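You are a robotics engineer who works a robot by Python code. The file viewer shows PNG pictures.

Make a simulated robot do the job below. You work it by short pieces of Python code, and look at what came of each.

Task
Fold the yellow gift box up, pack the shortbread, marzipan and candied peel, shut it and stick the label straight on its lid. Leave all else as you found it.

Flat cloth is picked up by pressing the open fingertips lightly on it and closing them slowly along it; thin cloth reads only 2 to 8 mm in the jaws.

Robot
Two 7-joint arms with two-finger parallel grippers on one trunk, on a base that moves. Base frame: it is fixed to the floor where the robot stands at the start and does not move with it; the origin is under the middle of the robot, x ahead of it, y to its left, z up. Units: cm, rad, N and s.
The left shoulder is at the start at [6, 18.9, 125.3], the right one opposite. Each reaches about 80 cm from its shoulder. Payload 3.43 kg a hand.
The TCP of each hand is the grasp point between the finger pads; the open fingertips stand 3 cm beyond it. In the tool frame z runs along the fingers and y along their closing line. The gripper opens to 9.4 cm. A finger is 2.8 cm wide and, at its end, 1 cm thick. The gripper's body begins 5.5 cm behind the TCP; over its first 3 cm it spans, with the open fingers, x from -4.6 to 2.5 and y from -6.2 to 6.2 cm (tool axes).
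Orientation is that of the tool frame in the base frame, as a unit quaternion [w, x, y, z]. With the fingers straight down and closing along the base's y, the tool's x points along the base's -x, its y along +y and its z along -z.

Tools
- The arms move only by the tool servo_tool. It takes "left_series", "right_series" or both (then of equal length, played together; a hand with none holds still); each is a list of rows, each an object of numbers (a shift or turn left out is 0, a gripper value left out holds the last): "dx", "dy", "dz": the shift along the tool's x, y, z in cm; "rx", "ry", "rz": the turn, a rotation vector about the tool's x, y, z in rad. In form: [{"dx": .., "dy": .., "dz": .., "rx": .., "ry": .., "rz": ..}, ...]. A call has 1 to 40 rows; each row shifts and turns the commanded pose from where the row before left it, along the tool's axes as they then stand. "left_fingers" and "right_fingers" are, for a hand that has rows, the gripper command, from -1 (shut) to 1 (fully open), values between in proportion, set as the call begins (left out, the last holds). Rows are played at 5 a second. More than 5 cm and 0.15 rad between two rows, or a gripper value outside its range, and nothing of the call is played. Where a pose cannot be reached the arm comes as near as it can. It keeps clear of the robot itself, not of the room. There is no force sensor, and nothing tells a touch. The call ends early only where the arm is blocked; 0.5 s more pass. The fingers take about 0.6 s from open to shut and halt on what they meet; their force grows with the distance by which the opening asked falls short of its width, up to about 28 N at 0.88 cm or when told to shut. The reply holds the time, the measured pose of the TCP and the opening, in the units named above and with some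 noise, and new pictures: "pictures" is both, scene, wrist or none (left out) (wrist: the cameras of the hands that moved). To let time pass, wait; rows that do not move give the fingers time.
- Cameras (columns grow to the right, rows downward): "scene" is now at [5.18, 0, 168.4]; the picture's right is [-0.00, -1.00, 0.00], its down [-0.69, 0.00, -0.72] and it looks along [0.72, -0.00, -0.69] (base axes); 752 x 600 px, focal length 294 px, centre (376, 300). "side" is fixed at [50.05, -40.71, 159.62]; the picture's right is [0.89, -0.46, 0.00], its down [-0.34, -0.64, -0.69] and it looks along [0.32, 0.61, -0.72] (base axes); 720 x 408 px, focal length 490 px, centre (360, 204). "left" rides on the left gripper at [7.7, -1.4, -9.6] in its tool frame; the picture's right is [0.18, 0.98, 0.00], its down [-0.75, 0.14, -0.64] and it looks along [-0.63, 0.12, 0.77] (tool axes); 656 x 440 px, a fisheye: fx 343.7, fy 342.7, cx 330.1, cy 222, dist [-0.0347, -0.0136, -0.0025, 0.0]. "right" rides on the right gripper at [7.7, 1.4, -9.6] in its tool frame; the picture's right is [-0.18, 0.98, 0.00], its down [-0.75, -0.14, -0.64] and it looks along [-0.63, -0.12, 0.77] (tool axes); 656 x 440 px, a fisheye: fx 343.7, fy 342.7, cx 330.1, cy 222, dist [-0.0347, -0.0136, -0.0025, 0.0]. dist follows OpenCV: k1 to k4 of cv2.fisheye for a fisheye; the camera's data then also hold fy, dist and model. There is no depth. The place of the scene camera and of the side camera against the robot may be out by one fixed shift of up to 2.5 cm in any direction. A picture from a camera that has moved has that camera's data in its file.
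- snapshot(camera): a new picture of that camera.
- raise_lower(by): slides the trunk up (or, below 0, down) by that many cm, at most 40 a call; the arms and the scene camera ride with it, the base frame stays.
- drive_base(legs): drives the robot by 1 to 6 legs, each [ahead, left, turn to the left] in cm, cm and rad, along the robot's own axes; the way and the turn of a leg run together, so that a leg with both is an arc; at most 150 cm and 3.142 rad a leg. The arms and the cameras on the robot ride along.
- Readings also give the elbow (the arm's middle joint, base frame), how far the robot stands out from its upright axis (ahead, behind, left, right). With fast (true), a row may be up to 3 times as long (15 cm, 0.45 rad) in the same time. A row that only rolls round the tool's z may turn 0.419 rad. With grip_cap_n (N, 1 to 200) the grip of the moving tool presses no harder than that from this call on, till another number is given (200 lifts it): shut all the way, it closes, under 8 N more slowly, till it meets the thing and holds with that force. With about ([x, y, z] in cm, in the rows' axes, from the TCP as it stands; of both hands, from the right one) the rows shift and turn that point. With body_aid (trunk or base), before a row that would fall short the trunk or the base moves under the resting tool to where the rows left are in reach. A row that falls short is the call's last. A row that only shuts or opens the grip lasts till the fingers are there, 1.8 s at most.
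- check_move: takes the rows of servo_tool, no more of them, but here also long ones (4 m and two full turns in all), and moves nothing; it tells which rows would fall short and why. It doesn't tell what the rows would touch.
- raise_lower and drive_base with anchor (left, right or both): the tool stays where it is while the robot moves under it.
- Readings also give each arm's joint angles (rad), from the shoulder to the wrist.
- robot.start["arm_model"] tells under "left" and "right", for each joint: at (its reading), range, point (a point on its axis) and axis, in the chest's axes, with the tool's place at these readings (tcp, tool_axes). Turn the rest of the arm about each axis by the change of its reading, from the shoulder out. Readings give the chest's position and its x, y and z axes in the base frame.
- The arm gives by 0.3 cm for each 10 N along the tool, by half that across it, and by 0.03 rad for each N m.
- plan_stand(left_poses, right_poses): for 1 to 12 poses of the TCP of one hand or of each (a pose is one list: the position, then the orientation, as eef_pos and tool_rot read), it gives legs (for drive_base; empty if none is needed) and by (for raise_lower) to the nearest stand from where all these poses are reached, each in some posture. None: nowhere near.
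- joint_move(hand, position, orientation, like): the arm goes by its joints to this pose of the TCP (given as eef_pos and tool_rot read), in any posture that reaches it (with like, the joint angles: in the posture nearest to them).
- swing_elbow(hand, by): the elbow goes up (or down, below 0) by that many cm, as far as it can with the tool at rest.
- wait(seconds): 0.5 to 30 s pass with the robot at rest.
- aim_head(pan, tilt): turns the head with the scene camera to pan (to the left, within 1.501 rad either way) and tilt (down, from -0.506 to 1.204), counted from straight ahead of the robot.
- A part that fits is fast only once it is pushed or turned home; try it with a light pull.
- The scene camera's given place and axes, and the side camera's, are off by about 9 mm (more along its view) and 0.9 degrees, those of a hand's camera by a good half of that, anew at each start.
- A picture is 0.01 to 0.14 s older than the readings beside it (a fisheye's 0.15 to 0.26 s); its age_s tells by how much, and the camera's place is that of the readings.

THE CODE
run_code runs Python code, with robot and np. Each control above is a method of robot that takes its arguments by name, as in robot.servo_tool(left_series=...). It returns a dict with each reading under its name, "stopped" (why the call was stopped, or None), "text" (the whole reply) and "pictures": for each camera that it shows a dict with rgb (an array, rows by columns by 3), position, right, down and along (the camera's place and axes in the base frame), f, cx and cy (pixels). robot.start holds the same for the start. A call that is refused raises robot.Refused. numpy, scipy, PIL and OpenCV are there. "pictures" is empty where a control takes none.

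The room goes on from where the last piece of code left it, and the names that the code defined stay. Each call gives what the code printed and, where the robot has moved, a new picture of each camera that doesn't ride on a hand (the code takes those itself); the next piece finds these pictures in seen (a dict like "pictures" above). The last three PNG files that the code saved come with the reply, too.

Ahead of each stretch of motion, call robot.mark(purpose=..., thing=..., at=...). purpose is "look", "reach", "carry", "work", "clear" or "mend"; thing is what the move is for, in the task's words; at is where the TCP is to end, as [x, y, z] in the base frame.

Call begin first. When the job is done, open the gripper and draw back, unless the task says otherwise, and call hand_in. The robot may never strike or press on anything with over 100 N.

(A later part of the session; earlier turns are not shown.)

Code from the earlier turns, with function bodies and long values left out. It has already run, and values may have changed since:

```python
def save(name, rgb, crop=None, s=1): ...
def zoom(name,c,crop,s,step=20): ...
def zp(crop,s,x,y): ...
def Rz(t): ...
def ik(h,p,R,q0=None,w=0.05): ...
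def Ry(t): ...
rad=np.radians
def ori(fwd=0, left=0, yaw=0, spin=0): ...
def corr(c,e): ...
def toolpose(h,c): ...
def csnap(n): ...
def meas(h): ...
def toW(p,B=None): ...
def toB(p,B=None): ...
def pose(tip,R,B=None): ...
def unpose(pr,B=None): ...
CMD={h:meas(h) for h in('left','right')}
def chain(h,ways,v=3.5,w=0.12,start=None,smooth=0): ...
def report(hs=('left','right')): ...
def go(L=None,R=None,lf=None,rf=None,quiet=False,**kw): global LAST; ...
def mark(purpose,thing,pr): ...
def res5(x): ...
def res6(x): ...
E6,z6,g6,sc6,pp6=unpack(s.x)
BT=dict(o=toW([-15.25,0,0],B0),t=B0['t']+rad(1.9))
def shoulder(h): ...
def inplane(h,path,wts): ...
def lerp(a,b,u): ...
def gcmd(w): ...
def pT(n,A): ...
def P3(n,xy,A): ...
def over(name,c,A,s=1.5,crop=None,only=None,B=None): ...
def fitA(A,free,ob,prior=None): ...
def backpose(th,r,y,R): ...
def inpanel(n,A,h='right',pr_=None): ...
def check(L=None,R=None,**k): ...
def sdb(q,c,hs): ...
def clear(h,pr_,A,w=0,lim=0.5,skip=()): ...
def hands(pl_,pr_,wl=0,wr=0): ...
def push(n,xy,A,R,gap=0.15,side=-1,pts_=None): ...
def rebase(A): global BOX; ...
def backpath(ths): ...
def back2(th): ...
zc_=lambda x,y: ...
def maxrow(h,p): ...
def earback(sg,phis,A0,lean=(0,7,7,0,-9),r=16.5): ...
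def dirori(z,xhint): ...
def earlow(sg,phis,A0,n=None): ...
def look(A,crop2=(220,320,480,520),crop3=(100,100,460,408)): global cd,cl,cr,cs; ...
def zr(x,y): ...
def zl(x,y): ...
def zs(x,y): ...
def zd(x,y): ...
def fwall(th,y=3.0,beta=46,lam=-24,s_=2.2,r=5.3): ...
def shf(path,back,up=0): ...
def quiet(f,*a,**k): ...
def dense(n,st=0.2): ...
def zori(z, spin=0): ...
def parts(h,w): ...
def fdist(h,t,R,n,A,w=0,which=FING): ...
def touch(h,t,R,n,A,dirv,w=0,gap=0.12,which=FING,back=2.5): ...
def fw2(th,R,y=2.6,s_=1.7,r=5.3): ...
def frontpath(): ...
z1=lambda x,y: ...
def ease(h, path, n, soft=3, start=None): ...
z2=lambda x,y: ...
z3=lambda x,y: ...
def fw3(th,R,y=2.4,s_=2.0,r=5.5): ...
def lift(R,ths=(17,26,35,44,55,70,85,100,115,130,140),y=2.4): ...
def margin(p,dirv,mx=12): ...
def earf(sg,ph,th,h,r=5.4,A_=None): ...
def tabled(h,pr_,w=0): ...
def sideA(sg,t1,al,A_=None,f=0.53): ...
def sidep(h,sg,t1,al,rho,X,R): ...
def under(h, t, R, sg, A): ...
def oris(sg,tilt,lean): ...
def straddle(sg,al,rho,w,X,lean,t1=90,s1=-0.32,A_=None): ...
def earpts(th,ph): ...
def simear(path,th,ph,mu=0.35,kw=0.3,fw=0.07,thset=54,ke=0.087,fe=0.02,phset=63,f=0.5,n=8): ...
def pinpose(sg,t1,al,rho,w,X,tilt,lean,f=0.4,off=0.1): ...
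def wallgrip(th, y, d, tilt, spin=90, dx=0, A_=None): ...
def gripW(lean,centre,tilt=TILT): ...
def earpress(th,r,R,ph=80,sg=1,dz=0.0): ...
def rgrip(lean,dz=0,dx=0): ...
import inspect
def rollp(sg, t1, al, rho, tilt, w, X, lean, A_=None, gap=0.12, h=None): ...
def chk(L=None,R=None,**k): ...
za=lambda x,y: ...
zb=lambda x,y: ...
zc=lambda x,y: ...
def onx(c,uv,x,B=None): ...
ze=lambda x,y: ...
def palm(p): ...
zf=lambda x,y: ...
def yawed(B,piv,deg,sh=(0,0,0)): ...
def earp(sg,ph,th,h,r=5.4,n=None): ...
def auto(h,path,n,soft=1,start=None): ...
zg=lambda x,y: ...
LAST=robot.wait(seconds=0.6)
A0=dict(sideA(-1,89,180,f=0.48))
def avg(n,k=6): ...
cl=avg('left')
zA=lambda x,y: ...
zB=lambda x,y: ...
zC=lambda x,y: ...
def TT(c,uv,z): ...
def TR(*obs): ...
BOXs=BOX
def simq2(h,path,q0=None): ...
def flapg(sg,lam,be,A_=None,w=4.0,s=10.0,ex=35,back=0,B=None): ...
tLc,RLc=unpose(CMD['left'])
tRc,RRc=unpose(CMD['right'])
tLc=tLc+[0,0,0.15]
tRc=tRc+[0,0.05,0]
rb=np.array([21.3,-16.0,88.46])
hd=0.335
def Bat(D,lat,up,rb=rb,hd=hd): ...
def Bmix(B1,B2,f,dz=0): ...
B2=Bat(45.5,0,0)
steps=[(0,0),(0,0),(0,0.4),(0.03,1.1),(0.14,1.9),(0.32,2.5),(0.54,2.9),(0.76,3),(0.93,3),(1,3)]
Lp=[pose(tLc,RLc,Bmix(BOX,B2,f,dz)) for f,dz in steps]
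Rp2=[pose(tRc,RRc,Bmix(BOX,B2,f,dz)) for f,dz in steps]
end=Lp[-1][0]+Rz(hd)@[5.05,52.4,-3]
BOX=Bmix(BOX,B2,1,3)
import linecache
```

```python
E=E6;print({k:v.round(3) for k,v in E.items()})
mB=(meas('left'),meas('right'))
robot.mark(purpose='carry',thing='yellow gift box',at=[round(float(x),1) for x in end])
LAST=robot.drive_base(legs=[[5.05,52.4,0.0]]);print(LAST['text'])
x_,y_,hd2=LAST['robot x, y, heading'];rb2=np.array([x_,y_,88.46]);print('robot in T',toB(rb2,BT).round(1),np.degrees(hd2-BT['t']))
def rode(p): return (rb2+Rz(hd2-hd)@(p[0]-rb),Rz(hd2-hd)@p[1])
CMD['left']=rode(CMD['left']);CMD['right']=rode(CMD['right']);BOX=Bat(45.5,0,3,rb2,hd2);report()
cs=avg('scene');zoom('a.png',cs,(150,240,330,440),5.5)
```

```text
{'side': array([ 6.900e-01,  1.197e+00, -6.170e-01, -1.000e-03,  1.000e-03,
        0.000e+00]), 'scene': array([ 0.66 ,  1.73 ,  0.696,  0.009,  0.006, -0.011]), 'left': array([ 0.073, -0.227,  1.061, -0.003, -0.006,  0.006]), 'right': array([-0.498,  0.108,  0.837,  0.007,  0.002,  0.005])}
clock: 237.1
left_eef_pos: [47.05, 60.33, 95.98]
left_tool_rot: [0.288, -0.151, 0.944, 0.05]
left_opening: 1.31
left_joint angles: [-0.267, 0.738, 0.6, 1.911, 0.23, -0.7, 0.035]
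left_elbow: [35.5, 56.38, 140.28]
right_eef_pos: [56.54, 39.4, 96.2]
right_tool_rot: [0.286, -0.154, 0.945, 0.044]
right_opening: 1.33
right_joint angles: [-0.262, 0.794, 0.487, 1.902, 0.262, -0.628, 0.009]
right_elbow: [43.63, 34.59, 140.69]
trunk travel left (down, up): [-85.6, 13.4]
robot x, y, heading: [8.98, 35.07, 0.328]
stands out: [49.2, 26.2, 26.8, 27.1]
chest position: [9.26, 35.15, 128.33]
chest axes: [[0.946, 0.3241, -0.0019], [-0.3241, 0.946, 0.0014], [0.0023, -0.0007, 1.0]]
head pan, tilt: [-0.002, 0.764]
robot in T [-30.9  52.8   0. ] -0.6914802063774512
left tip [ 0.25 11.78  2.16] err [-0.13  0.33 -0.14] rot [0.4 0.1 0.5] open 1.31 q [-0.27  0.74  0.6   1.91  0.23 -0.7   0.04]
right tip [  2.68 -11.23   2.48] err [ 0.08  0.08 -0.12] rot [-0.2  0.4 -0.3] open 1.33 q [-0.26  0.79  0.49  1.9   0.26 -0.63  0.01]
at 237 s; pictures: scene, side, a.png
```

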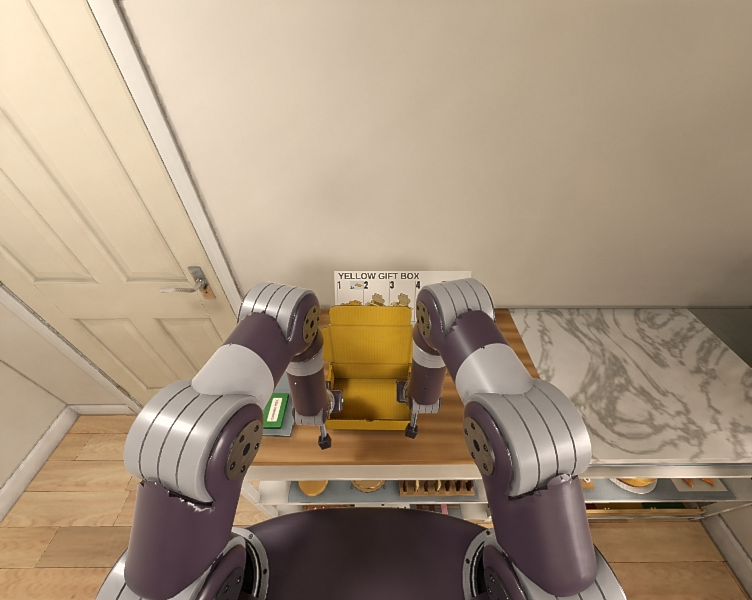

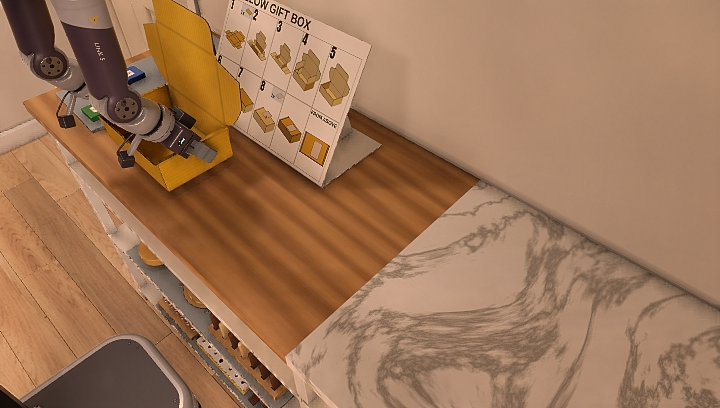

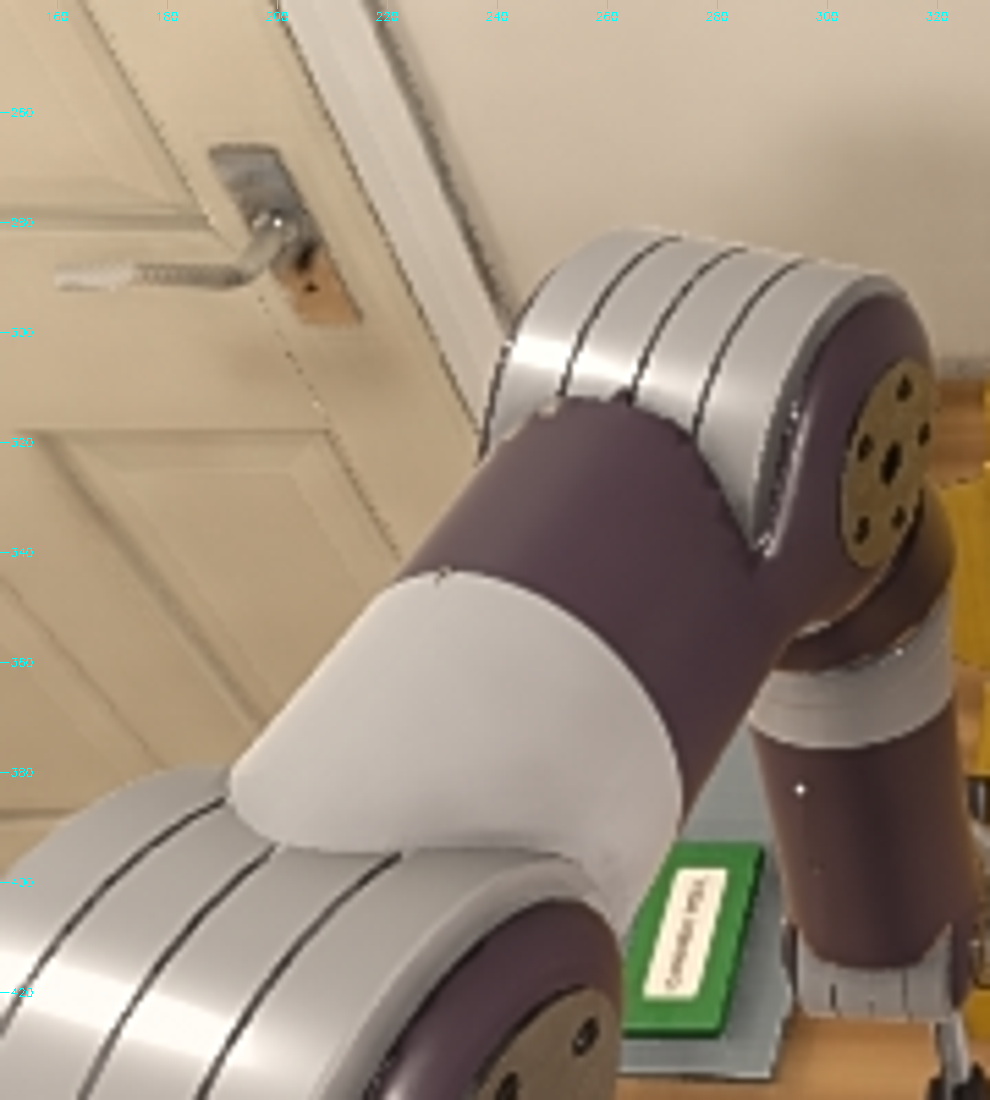

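```python
cd=avg('side');save('a.png',cd['rgb'],(235,60,365,195),8)
co=dict(cs);co['position']=rb+Rz(hd-hd2)@(cs['position']-rb2)
for k in('right','down','along'): co[k]=Rz(hd-hd2)@cs[k]
print('check mat',TT(co,zA(537,805),0.15))
for z in(1.0,1.5): print('blue',[TT(co,zA(*p),z) for p in[(288,645),(400,645),(555,430),(450,432)]],'green',[TT(co,zA(*p),z) for p in[(370,760),(488,760),(615,577),(510,577)]])
zD=lambda x,y: zp((150,240),5.5,x,y)
print('green',TR((co,zA(488,760)),(cs,zD(720,1028))),TR((co,zA(615,577)),(cs,zD(760,842))),'low',TR((co,zA(492,772)),(cs,zD(724,1038))),'mat',TR((co,zA(537,805)),(cs,zD(772,1072))))
print('box',toB(BOX['o'],BT))
```

```text
check mat [ 6.6 74.2  0.2]
blue [array([14.4, 91.1,  1. ]), array([14.4, 85.6,  1. ]), array([27.6, 86.4,  1. ]), array([27.4, 92. ,  1. ])] green [array([ 8.4, 82.7,  1. ]), array([ 8.4, 77.2,  1. ]), array([18.3, 77.4,  1. ]), array([18.3, 82.7,  1. ])]
blue [array([14.1, 90.5,  1.5]), array([14.1, 85. ,  1.5]), array([27.2, 85.9,  1.5]), array([27. , 91.5,  1.5])] green [array([ 8.1, 82.2,  1.5]), array([ 8.1, 76.7,  1.5]), array([18. , 76.9,  1.5]), array([18. , 82.2,  1.5])]
green (array([ 8.16, 76.72,  1.47]), 0.0) (array([18.01, 76.8 ,  1.6 ]), 0.06) low (array([ 7.81, 76.54,  1.05]), 0.04) mat (array([ 6.5 , 74.04,  0.33]), 0.01)
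box [14.575877   52.27969003  3.        ]
at 237 s; pictures: a.png
```

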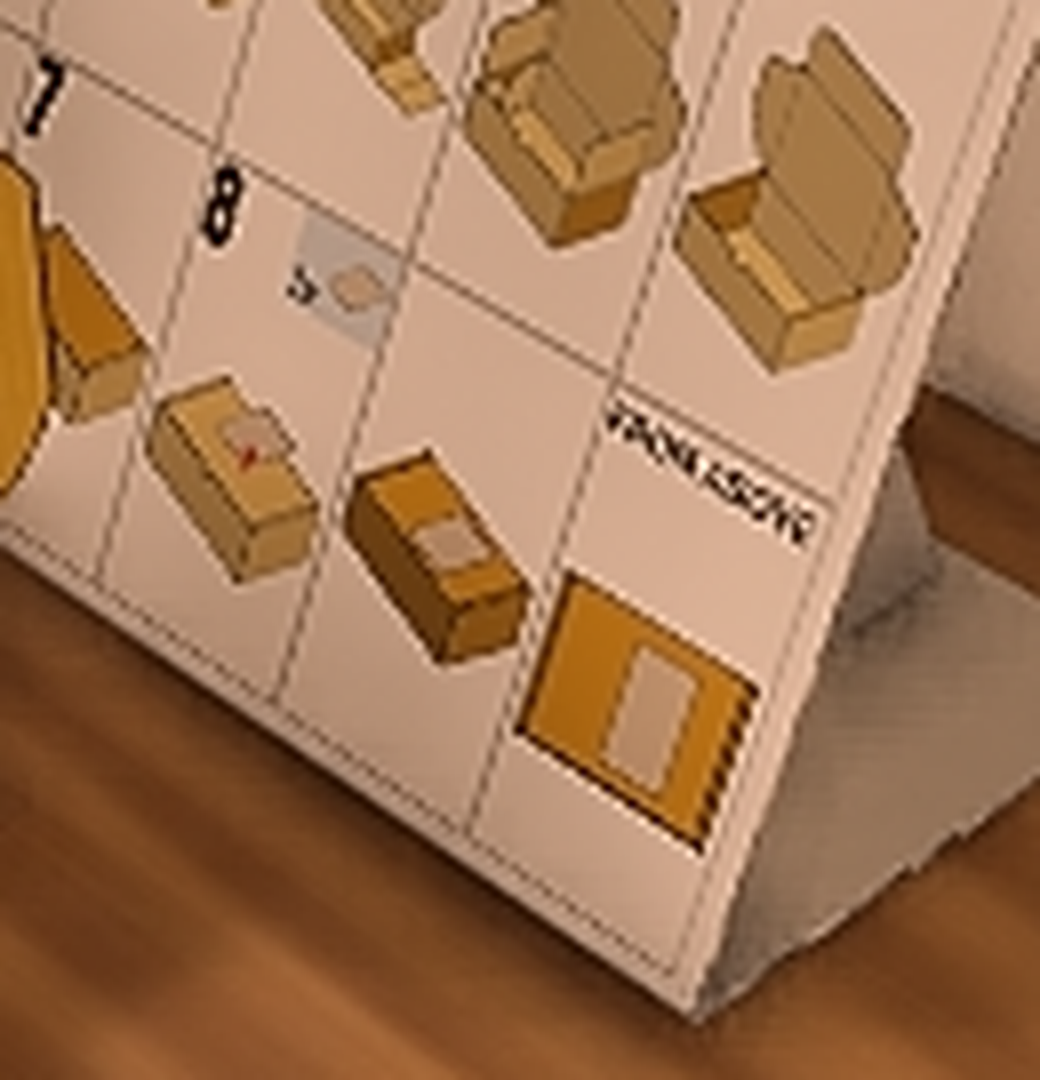

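```python
Bdn=Bat(45.5,0,0,rb2,hd2)
zs_=[2.6,1.8,1.0,0.4,0.1,-0.05]
Lp=[pose(tLc,RLc,Bat(45.5,0,z,rb2,hd2)) for z in zs_];Rp2=[pose(tRc,RRc,Bat(45.5,0,z,rb2,hd2)) for z in zs_]
mark('carry','yellow gift box',Lp[-1]);go(L=Lp,R=Rp2,quiet=True)
BOX=Bdn;report()
def pT_(tip,R): return pose(tip,R,BT)
for ln in(20,28,36):
    Rg=ori(ln,0,3.8)
    ks=[pose(tLc+[-1.8,0,3.5],RLc),pose((-3.5,13,11.5),oris(1,6,34)),pT_((15,79,13),ori(ln+2,-4,2)),pT_((17,88,10),Rg),pT_((21.3,88.3,1.0),Rg)]
    Q,e_,dq=simq2('left',chain('left',[k+(7,) for k in ks]));print(ln,e_,dq,[Q[i][3:].round(2) for i in(13,20,27,34)])
    check(L=chain('left',[k+(7,) for k in ks]))
```

```text
left tip [ 0.34 11.88  2.36] err [-0.04  0.42  0.11] rot [ 0.3 -0.2  0.5] open 1.31 q [-0.27  0.84  0.62  1.83  0.22 -0.74  0.05]
right tip [  2.72 -11.02   2.52] err [ 0.12  0.29 -0.03] rot [-0.3  0.1 -0.2] open 1.33 q [-0.26  0.89  0.51  1.83  0.25 -0.67  0.02]
20 0.0 0.2 [array([ 2.16,  0.01, -0.72,  0.19]), array([ 2.09, -0.76, -0.23,  0.52]), array([ 1.98, -1.11, -0.14,  0.75]), array([ 1.66, -1.05, -0.13,  0.73])]
every row is in reach
28 0.0 0.09 [array([ 2.16,  0.01, -0.72,  0.19]), array([ 2.07, -0.48, -0.43,  0.22]), array([ 1.88, -0.62, -0.32,  0.24]), array([ 1.56, -0.56, -0.32,  0.22])]
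every row is in reach
36 0.0 0.08 [array([ 2.16,  0.01, -0.72,  0.19]), array([ 2.09, -0.4 , -0.67,  0.09]), array([ 1.89, -0.5 , -0.54,  0.08]), array([ 1.57, -0.45, -0.53,  0.08])]
every row is in reach
at 239 s; pictures: scene, side
```

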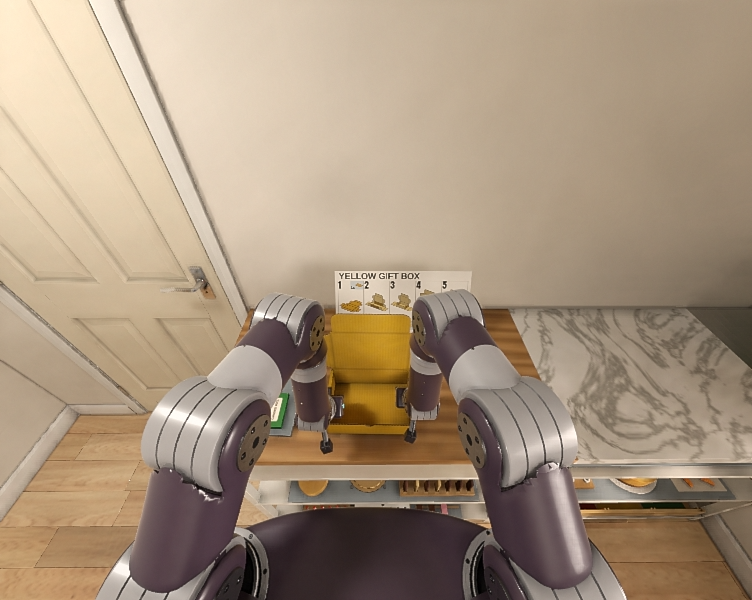

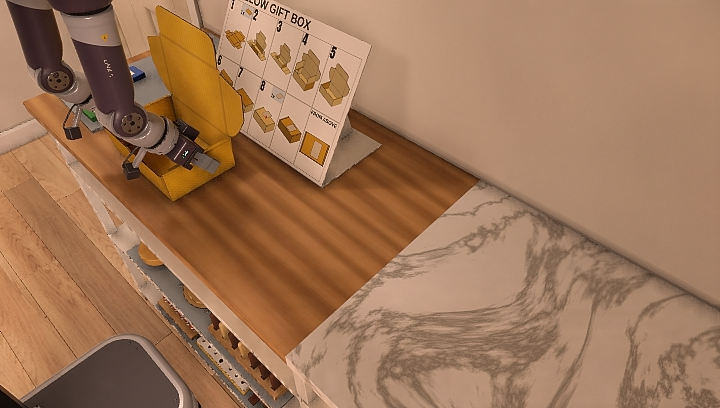

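```python
sh=Rz(BOX['t'])@[0.03,0.27,0]
for h in CMD: CMD[h]=(CMD[h][0]+sh,CMD[h][1])
BOX=dict(o=BOX['o']+sh,t=BOX['t'])
Rg=ori(25,0,3.8)
ksL=[pose(tLc+[-1.0,0,3.2],RLc),pose((-2.2,12.5,10.0),oris(1,2,33)),pT_((14.5,77,12.5),ori(28,-2,2)),pT_((18.0,88,9),Rg)]
Lp=[CMD['left']]+auto('left',chain('left',ksL,v=0.6,w=0.03,smooth=5),13,1)
ksR=[pose(tRc+[-1.0,0,3.2],RRc),pose((0.0,-12.5,10.0),oris(-1,4,33)),pose((-0.5,-20,15),oris(-1,25,27))]
Rp2=[CMD['right']]+auto('right',chain('right',ksR,v=0.6,w=0.03,smooth=5),10,1)
print([clear('left',p,A0,7.4,0.6) for p in Lp],[clear('right',p,A0,4,0.6) for p in Rp2]);chk(L=Lp,R=Rp2)
mark('reach','shortbread',Lp[-1])
go(L=Lp,R=Rp2,lf=gcmd(7.4),rf=gcmd(7.4))
cl=avg('left',3);cs=avg('scene',3);cd=avg('side',3);zoom('a.png',cl,(0,0,656,440),2);zoom('b.png',cs,(180,280,420,450),5)
```

```text
[[], [], [], [], [], [], [], [], [], [], [], [], [], []] [[], [], [], [], [], [], [], [], [], [], []]
every row is in reach
left tip [ 2.95 35.42  9.15] err [-0.02 -0.07  0.15] rot [-0.  -0.4  0.3] open 7.34 q [ 0.45  0.76  0.31  1.84 -0.7  -0.25  0.34]
right tip [ -0.44 -19.86  14.93] err [ 0.06  0.14 -0.07] rot [-0.2  0.3 -0.1] open 7.36 q [ 0.33  0.61  0.26  2.17 -1.16 -0.58  0.97]
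at 243 s; pictures: scene, side, a.png, b.png
```

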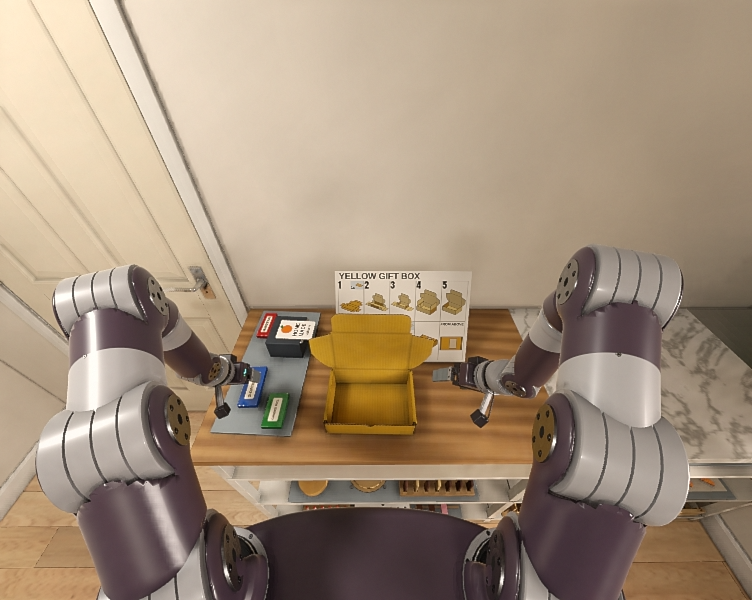

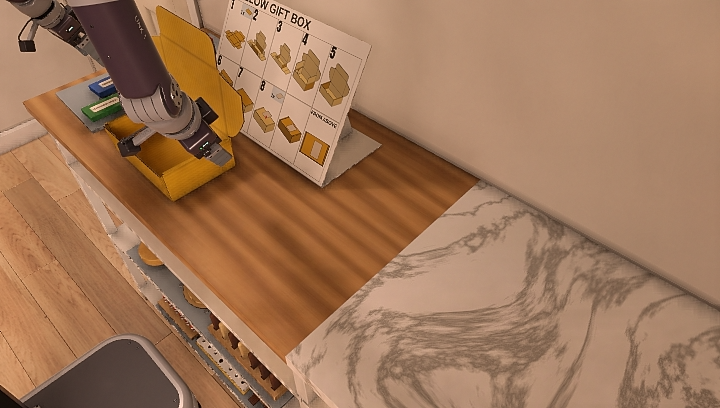

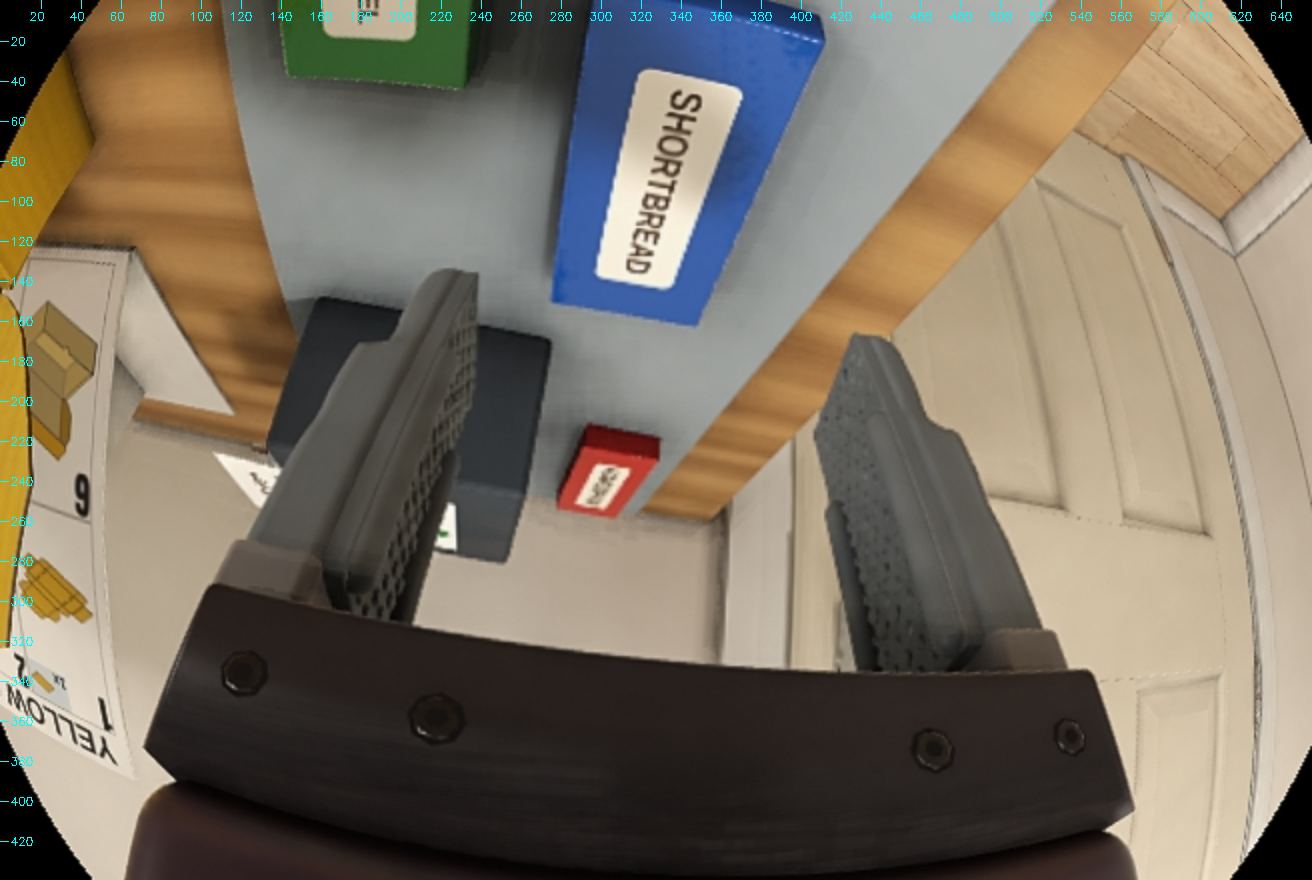

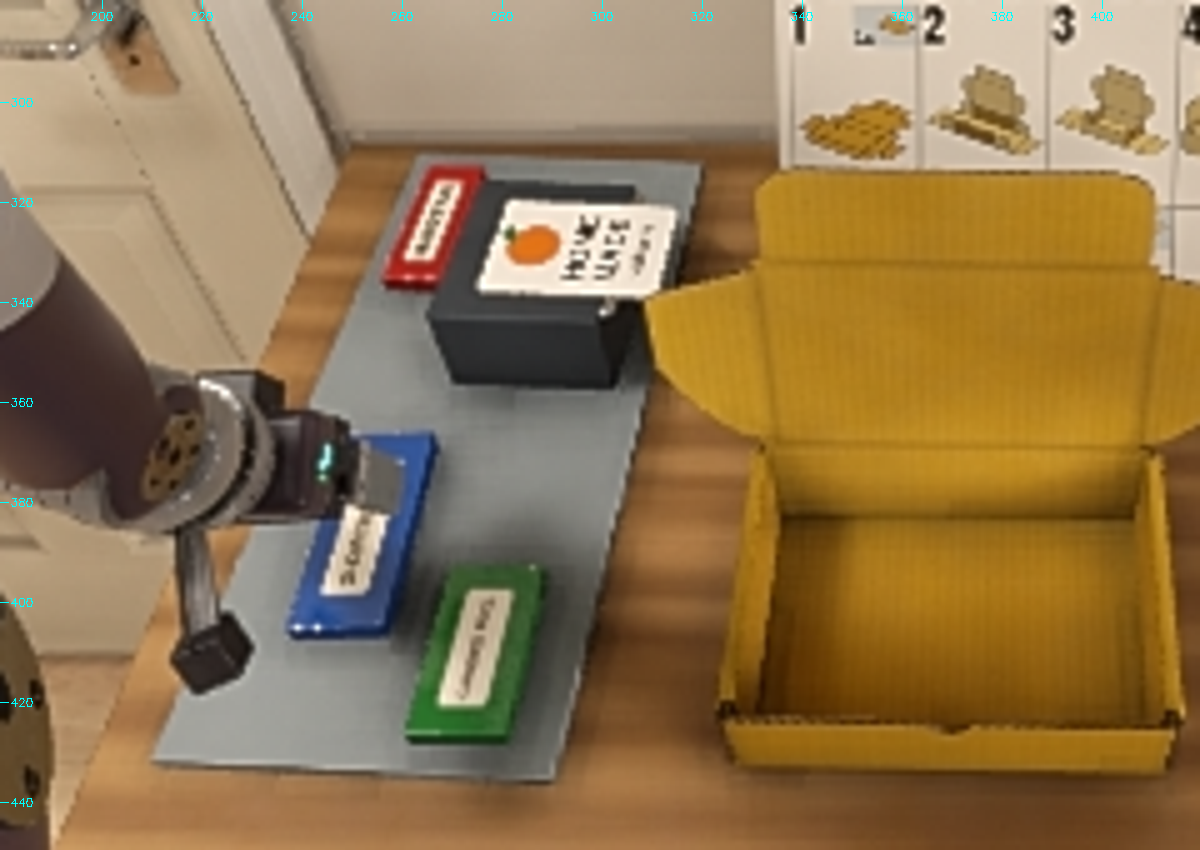

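```python
zE=lambda x,y: zp((0,0),2,x,y);zF=lambda x,y: zp((180,280),5,x,y)
print('blue far',TR((cl,zE(552,302)),(cs,zF(432,433)),(co,zA(555,430))),TR((cl,zE(696,326)),(co,zA(450,432))),'near',TR((cl,zE(824,42)),(cs,zF(290,622)),(co,zA(288,645))),TR((cs,zF(386,623)),(co,zA(400,645))))
for z in(1.5,1.8):print(z,[TT(cl,zE(*p),z) for p in[(552,302),(696,326),(824,42),(588,0)]],'green',[TT(cl,zE(*p),z) for p in[(288,76),(466,88)]])
print('green far',TR((cl,zE(288,76)),(cs,zF(543,566))),TR((cl,zE(466,88)),(cs,zF(449,566))))
print('red',TR((cl,zE(583,446)),(cs,zF(432,277))),TR((cl,zE(659,458)),(cs,zF(385,275))),TR((cl,zE(557,508)),(cs,zF(480,168))),TR((cl,zE(617,518)),(cs,zF(432,167))))
print('red low',[TT(cl,zE(*p),0.2) for p in[(587,425),(660,437)]],TR((cl,zE(660,437)),(cs,zF(387,286))))
print('disp low',TR((cl,zE(550,337)),(cs,zF(455,382))),TR((cl,zE(320,296)),(cs,zF(615,386))),'top',TR((cl,zE(527,492)),(cs,zF(428,316))),TR((cl,zE(507,562)),(cs,zF(486,182))))
print('label',TR((cl,zE(214,453)),(cs,zF(657,298))),TR((cl,zE(457,551)),(cs,zF(509,199))),TR((cl,zE(456,505)),(cs,zF(477,291))))
ob=[(cs,'lid',(29.4,10.6),zF(752,262)),(cs,'lid',(29.4,-10.6),zF(1160,266)),(cs,'front',(-13.6,0),zF(950,733)),(cs,'back',(14.65,10.6),zF(770,447)),(cs,'flapL',(26.6,16.8),zF(643,300)),(cs,'base',(7.6,10.9),zF(780,517)),(cs,'base',(7.6,-10.9),zF(1135,519)),(cs,'base',(-7.6,11.6),zF(736,767)),(cs,'base',(-7.6,-11.6),zF(1168,771)),(cs,'tuck',(35.9,0),zF(955,170))]
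A1=fitA(A0,['x','y','yaw','back','lid','front','flapL','tuck'],ob)
```

```text
blue far (array([26.95, 85.47,  1.99]), 0.12) (array([26.56, 90.72,  2.17]), 0.03) near (array([14.32, 90.51,  1.56]), 0.25) (array([14.26, 84.97,  1.62]), 0.19)
1.5 [array([27.8, 85.4,  1.5]), array([27.5, 91. ,  1.5]), array([14.3, 90.6,  1.5]), array([14.8, 84.8,  1.5])] green [array([18.2, 76.4,  1.5]), array([18.3, 82. ,  1.5])]
1.8 [array([27.3, 85.4,  1.8]), array([27.1, 90.9,  1.8]), array([14.2, 90.5,  1.8]), array([14.7, 84.9,  1.8])] green [array([18. , 76.6,  1.8]), array([18. , 82.1,  1.8])]
green far (array([17.85, 76.7 ,  1.96]), 0.03) (array([17.78, 82.14,  2.09]), 0.02)
red (array([39.37, 88.47,  2.14]), 0.33) (array([40.31, 92.46,  1.48]), 0.01) (array([50.07, 87.91,  2.04]), 0.15) (array([50.52, 91.85,  1.81]), 0.08)
red low [array([40.4, 88.3,  0.2]), array([40.4, 92.4,  0.2])] (array([40.23, 92.49,  0.31]), 0.1)
disp low (array([31.89, 85.63,  0.49]), 0.09) (array([31.46, 74.98,  0.57]), 0.13) top (array([31.86, 85.73,  7.62]), 0.01) (array([43.55, 85.01,  7.63]), 0.18)
label (array([33.08, 71.54,  7.98]), 0.06) (array([41.31, 82.59,  8.16]), 0.07) (array([33.45, 82.92,  8.13]), 0.0)
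{'x': -0.09, 'y': 0.06, 'yaw': 0.16, 'back': 86.18, 'lid': -2.97, 'front': 83.78, 'flapL': 0.21, 'tuck': 0.34} res [ 1.  0. -1.  0.  0. -0.  1.  0.  0.  0. -0.  0. -1.  0.  0.  0. -1. -0.
  0.  0.]
at 243 s; pictures: none, as the robot has not moved
```

```python
A0=rebase(A1)
Rg=ori(22,0,1.8);pg=pT_((21.3,87.97,1.02),Rg)
Lp=auto('left',chain('left',[pT_((20.3,87.95,4.5),Rg),pg],v=0.5,w=0.03,smooth=3),7,1)
chk(L=Lp);print(simq2('left',Lp)[1:])
mark('reach','shortbread',pg);go(L=Lp,quiet=True)
print(unpose(meas('left'),BT)[0].round(2))
go(L=[pg]*4,lf=-1,grip_cap_n=12)
cl=csnap('left');save('a.png',cl['rgb'],None,1.5)
```

```text
box in T [14.52 52.61  0.  ] -0.5
every row is in reach
(np.float64(0.0), np.float64(0.07))
[21.22 88.04  1.22]
left tip [ 6.51 35.44  1.19] err [0.05 0.02 0.17] rot [ 0.1 -0.2  0.1] open 5.44 q [ 0.42  1.1   0.19  1.61 -0.87 -0.18  0.51]
right tip [ -0.41 -19.93  14.93] err [ 0.06  0.13 -0.07] rot [-0.2  0.3 -0.1] open 7.36 q [ 0.33  0.61  0.26  2.17 -1.16 -0.58  0.97]
at 247 s; pictures: scene, side, a.png
```

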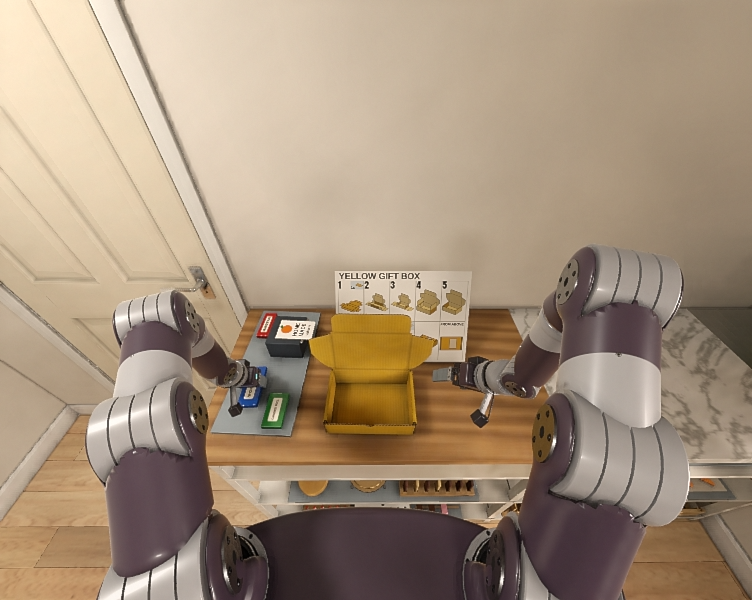

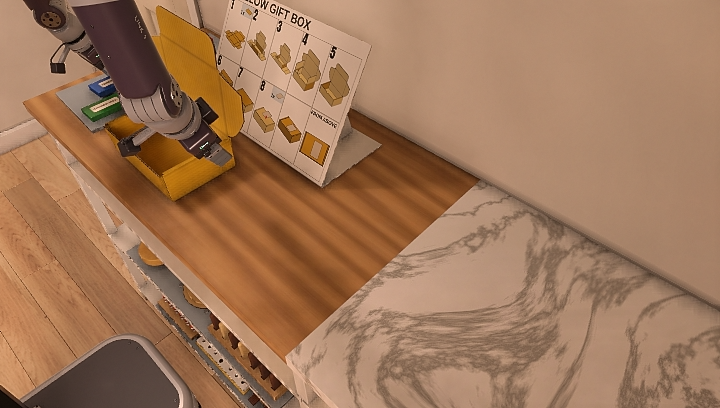

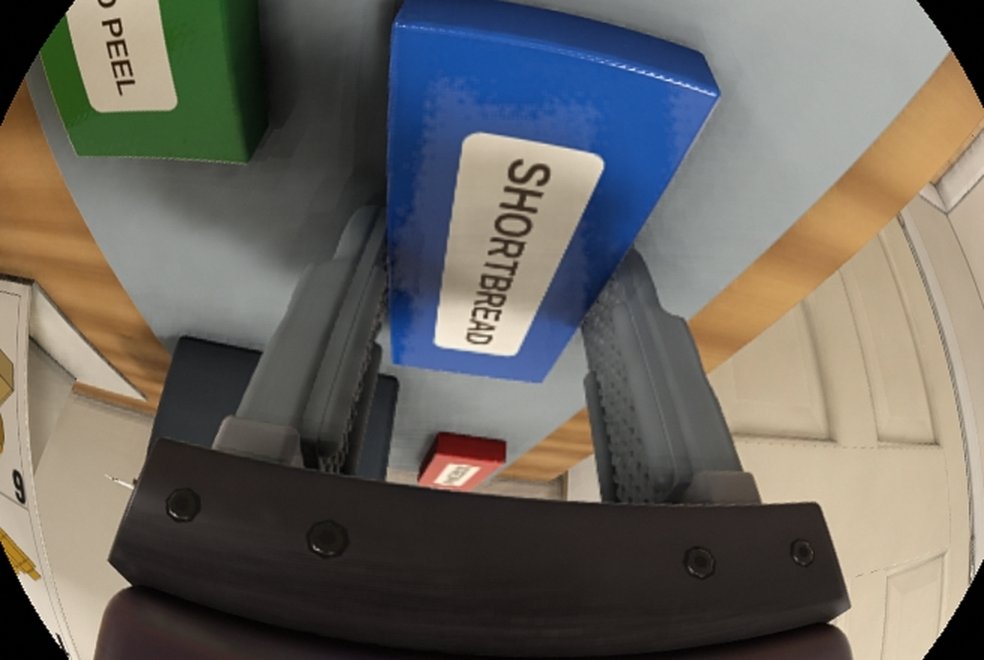

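```python
Rb=ori(22,0,0)
tg=unpose(pg)[0];print(tg)
ks=[pose(tg+[-0.6,-0.3,4],unpose(pg)[1]),pose((2.2,28,10.8),ori(24,0,1)),pose((0.6,14,12.2),ori(24,0,0)),pose((0.7,-2.5,11.5),Rb),pose((0.9,-5.7,8.0),Rb)]
Lp=auto('left',chain('left',ks,v=0.6,w=0.03,smooth=6),17,2)
chk(L=Lp);print(simq2('left',Lp)[1:],maxrow('left',Lp),hands(Lp[-1],CMD['right'],5.5,7.4))
mark('carry','shortbread',pose((1.1,-5.9,0.8),Rb));go(L=Lp)
look(A0,crop2=(250,290,470,450),crop3=(60,0,300,220))
```

```text
[ 6.45185054 35.42098083  1.02      ]
every row is in reach
(np.float64(0.0), np.float64(0.29)) (np.float64(3.15), np.float64(0.013)) (4.6, 'body', 'tip+')
left tip [ 1.04 -5.68  8.04] err [0.14 0.02 0.04] rot [-0.  -0.2  0.4] open 5.44 q [-0.66  1.01 -0.04  1.87  1.52 -0.24 -0.89]
right tip [ -0.33 -20.12  15.03] err [ 0.13 -0.06  0.03] rot [-0.2  0.3 -0.1] open 7.36 q [ 0.33  0.59  0.29  2.15 -1.17 -0.57  0.98]
at 251 s; pictures: scene, side, o1.png, o2.png, o3.png
```

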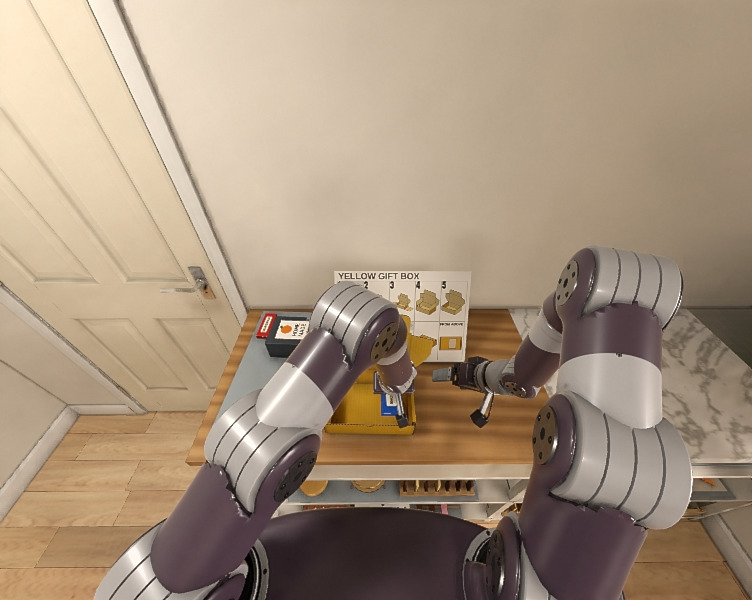

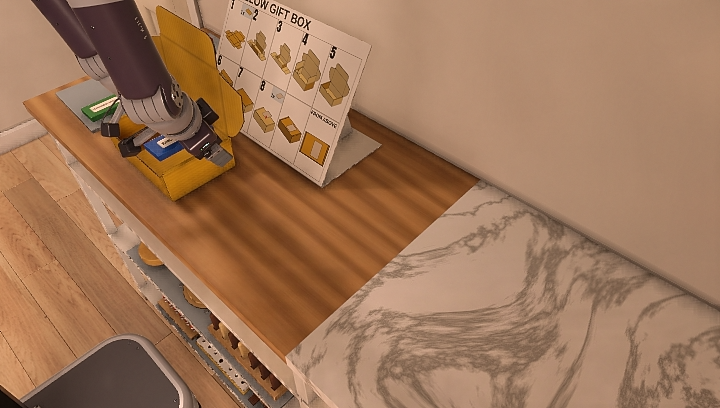

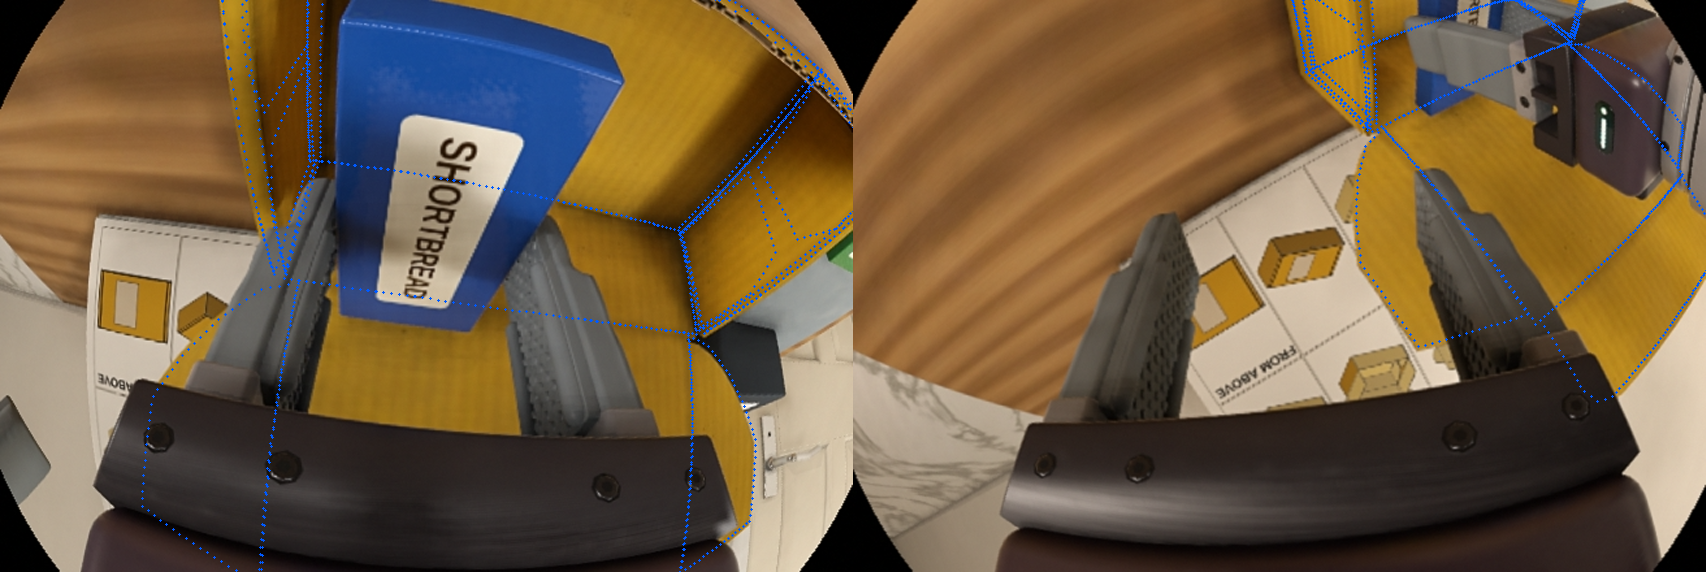

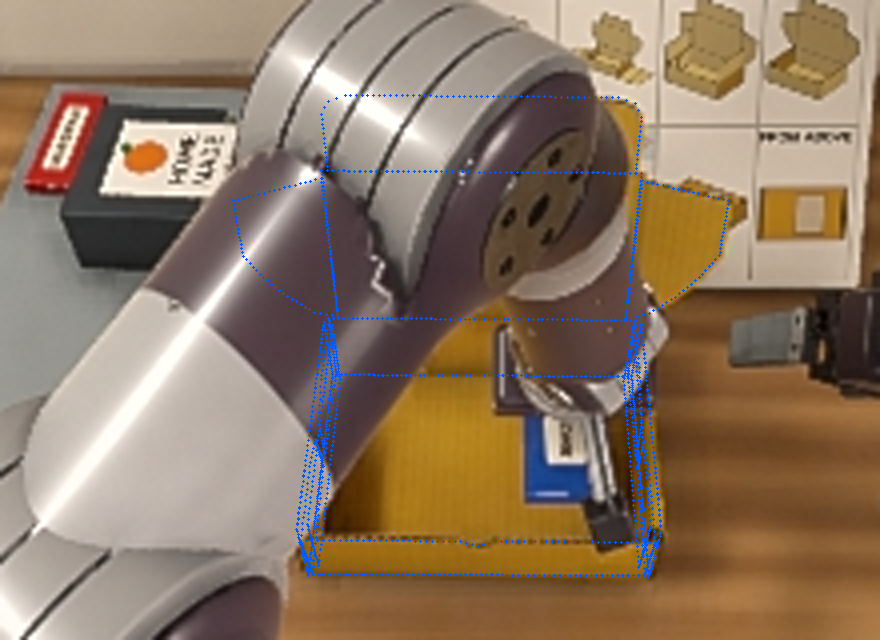

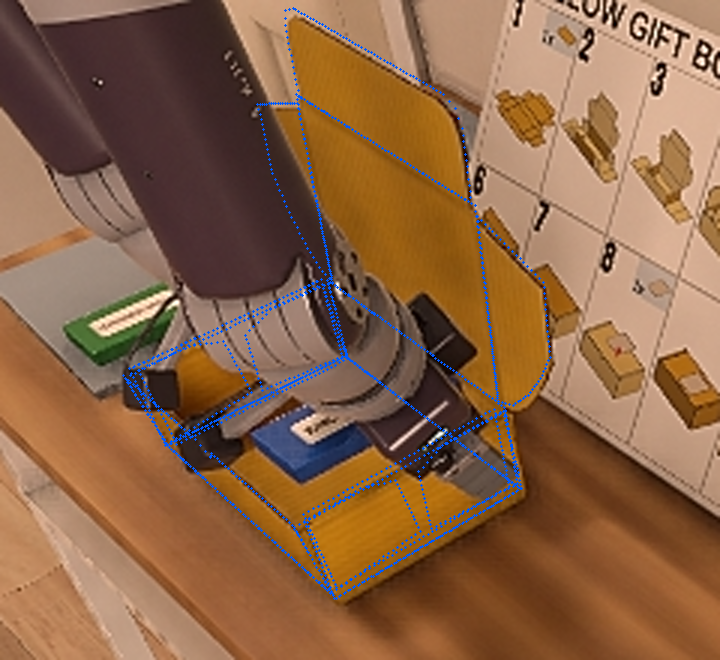

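```python
cardL=avg('left',4);bodyR=avg('right',2);mLb=meas('left')
pp=pose((1.0,-5.75,0.8),Rb)
Lp=ease('left',chain('left',[pp],v=0.5),6,1)+[pp]
mark('carry','shortbread',pp);go(L=Lp,quiet=True)
go(L=[pp]*2,lf=gcmd(5.95),grip_cap_n=200)
save('a.png',csnap('left')['rgb'],None,1.5);zoom('b.png',cardL,(60,180,150,280),10);zoom('c.png',bodyR,(400,0,656,200),4)
```

```text
left tip [ 1.23 -5.84  0.8 ] err [ 0.23 -0.09  0.  ] rot [ 0.  -0.1  0.4] open 5.96 q [-0.66  1.16  0.09  1.67  1.22 -0.25 -0.57]
right tip [ -0.34 -20.13  15.03] err [ 0.13 -0.07  0.03] rot [-0.2  0.3 -0.1] open 7.36 q [ 0.33  0.59  0.29  2.14 -1.17 -0.57  0.98]
at 254 s; pictures: scene, side, a.png, b.png, c.png
```

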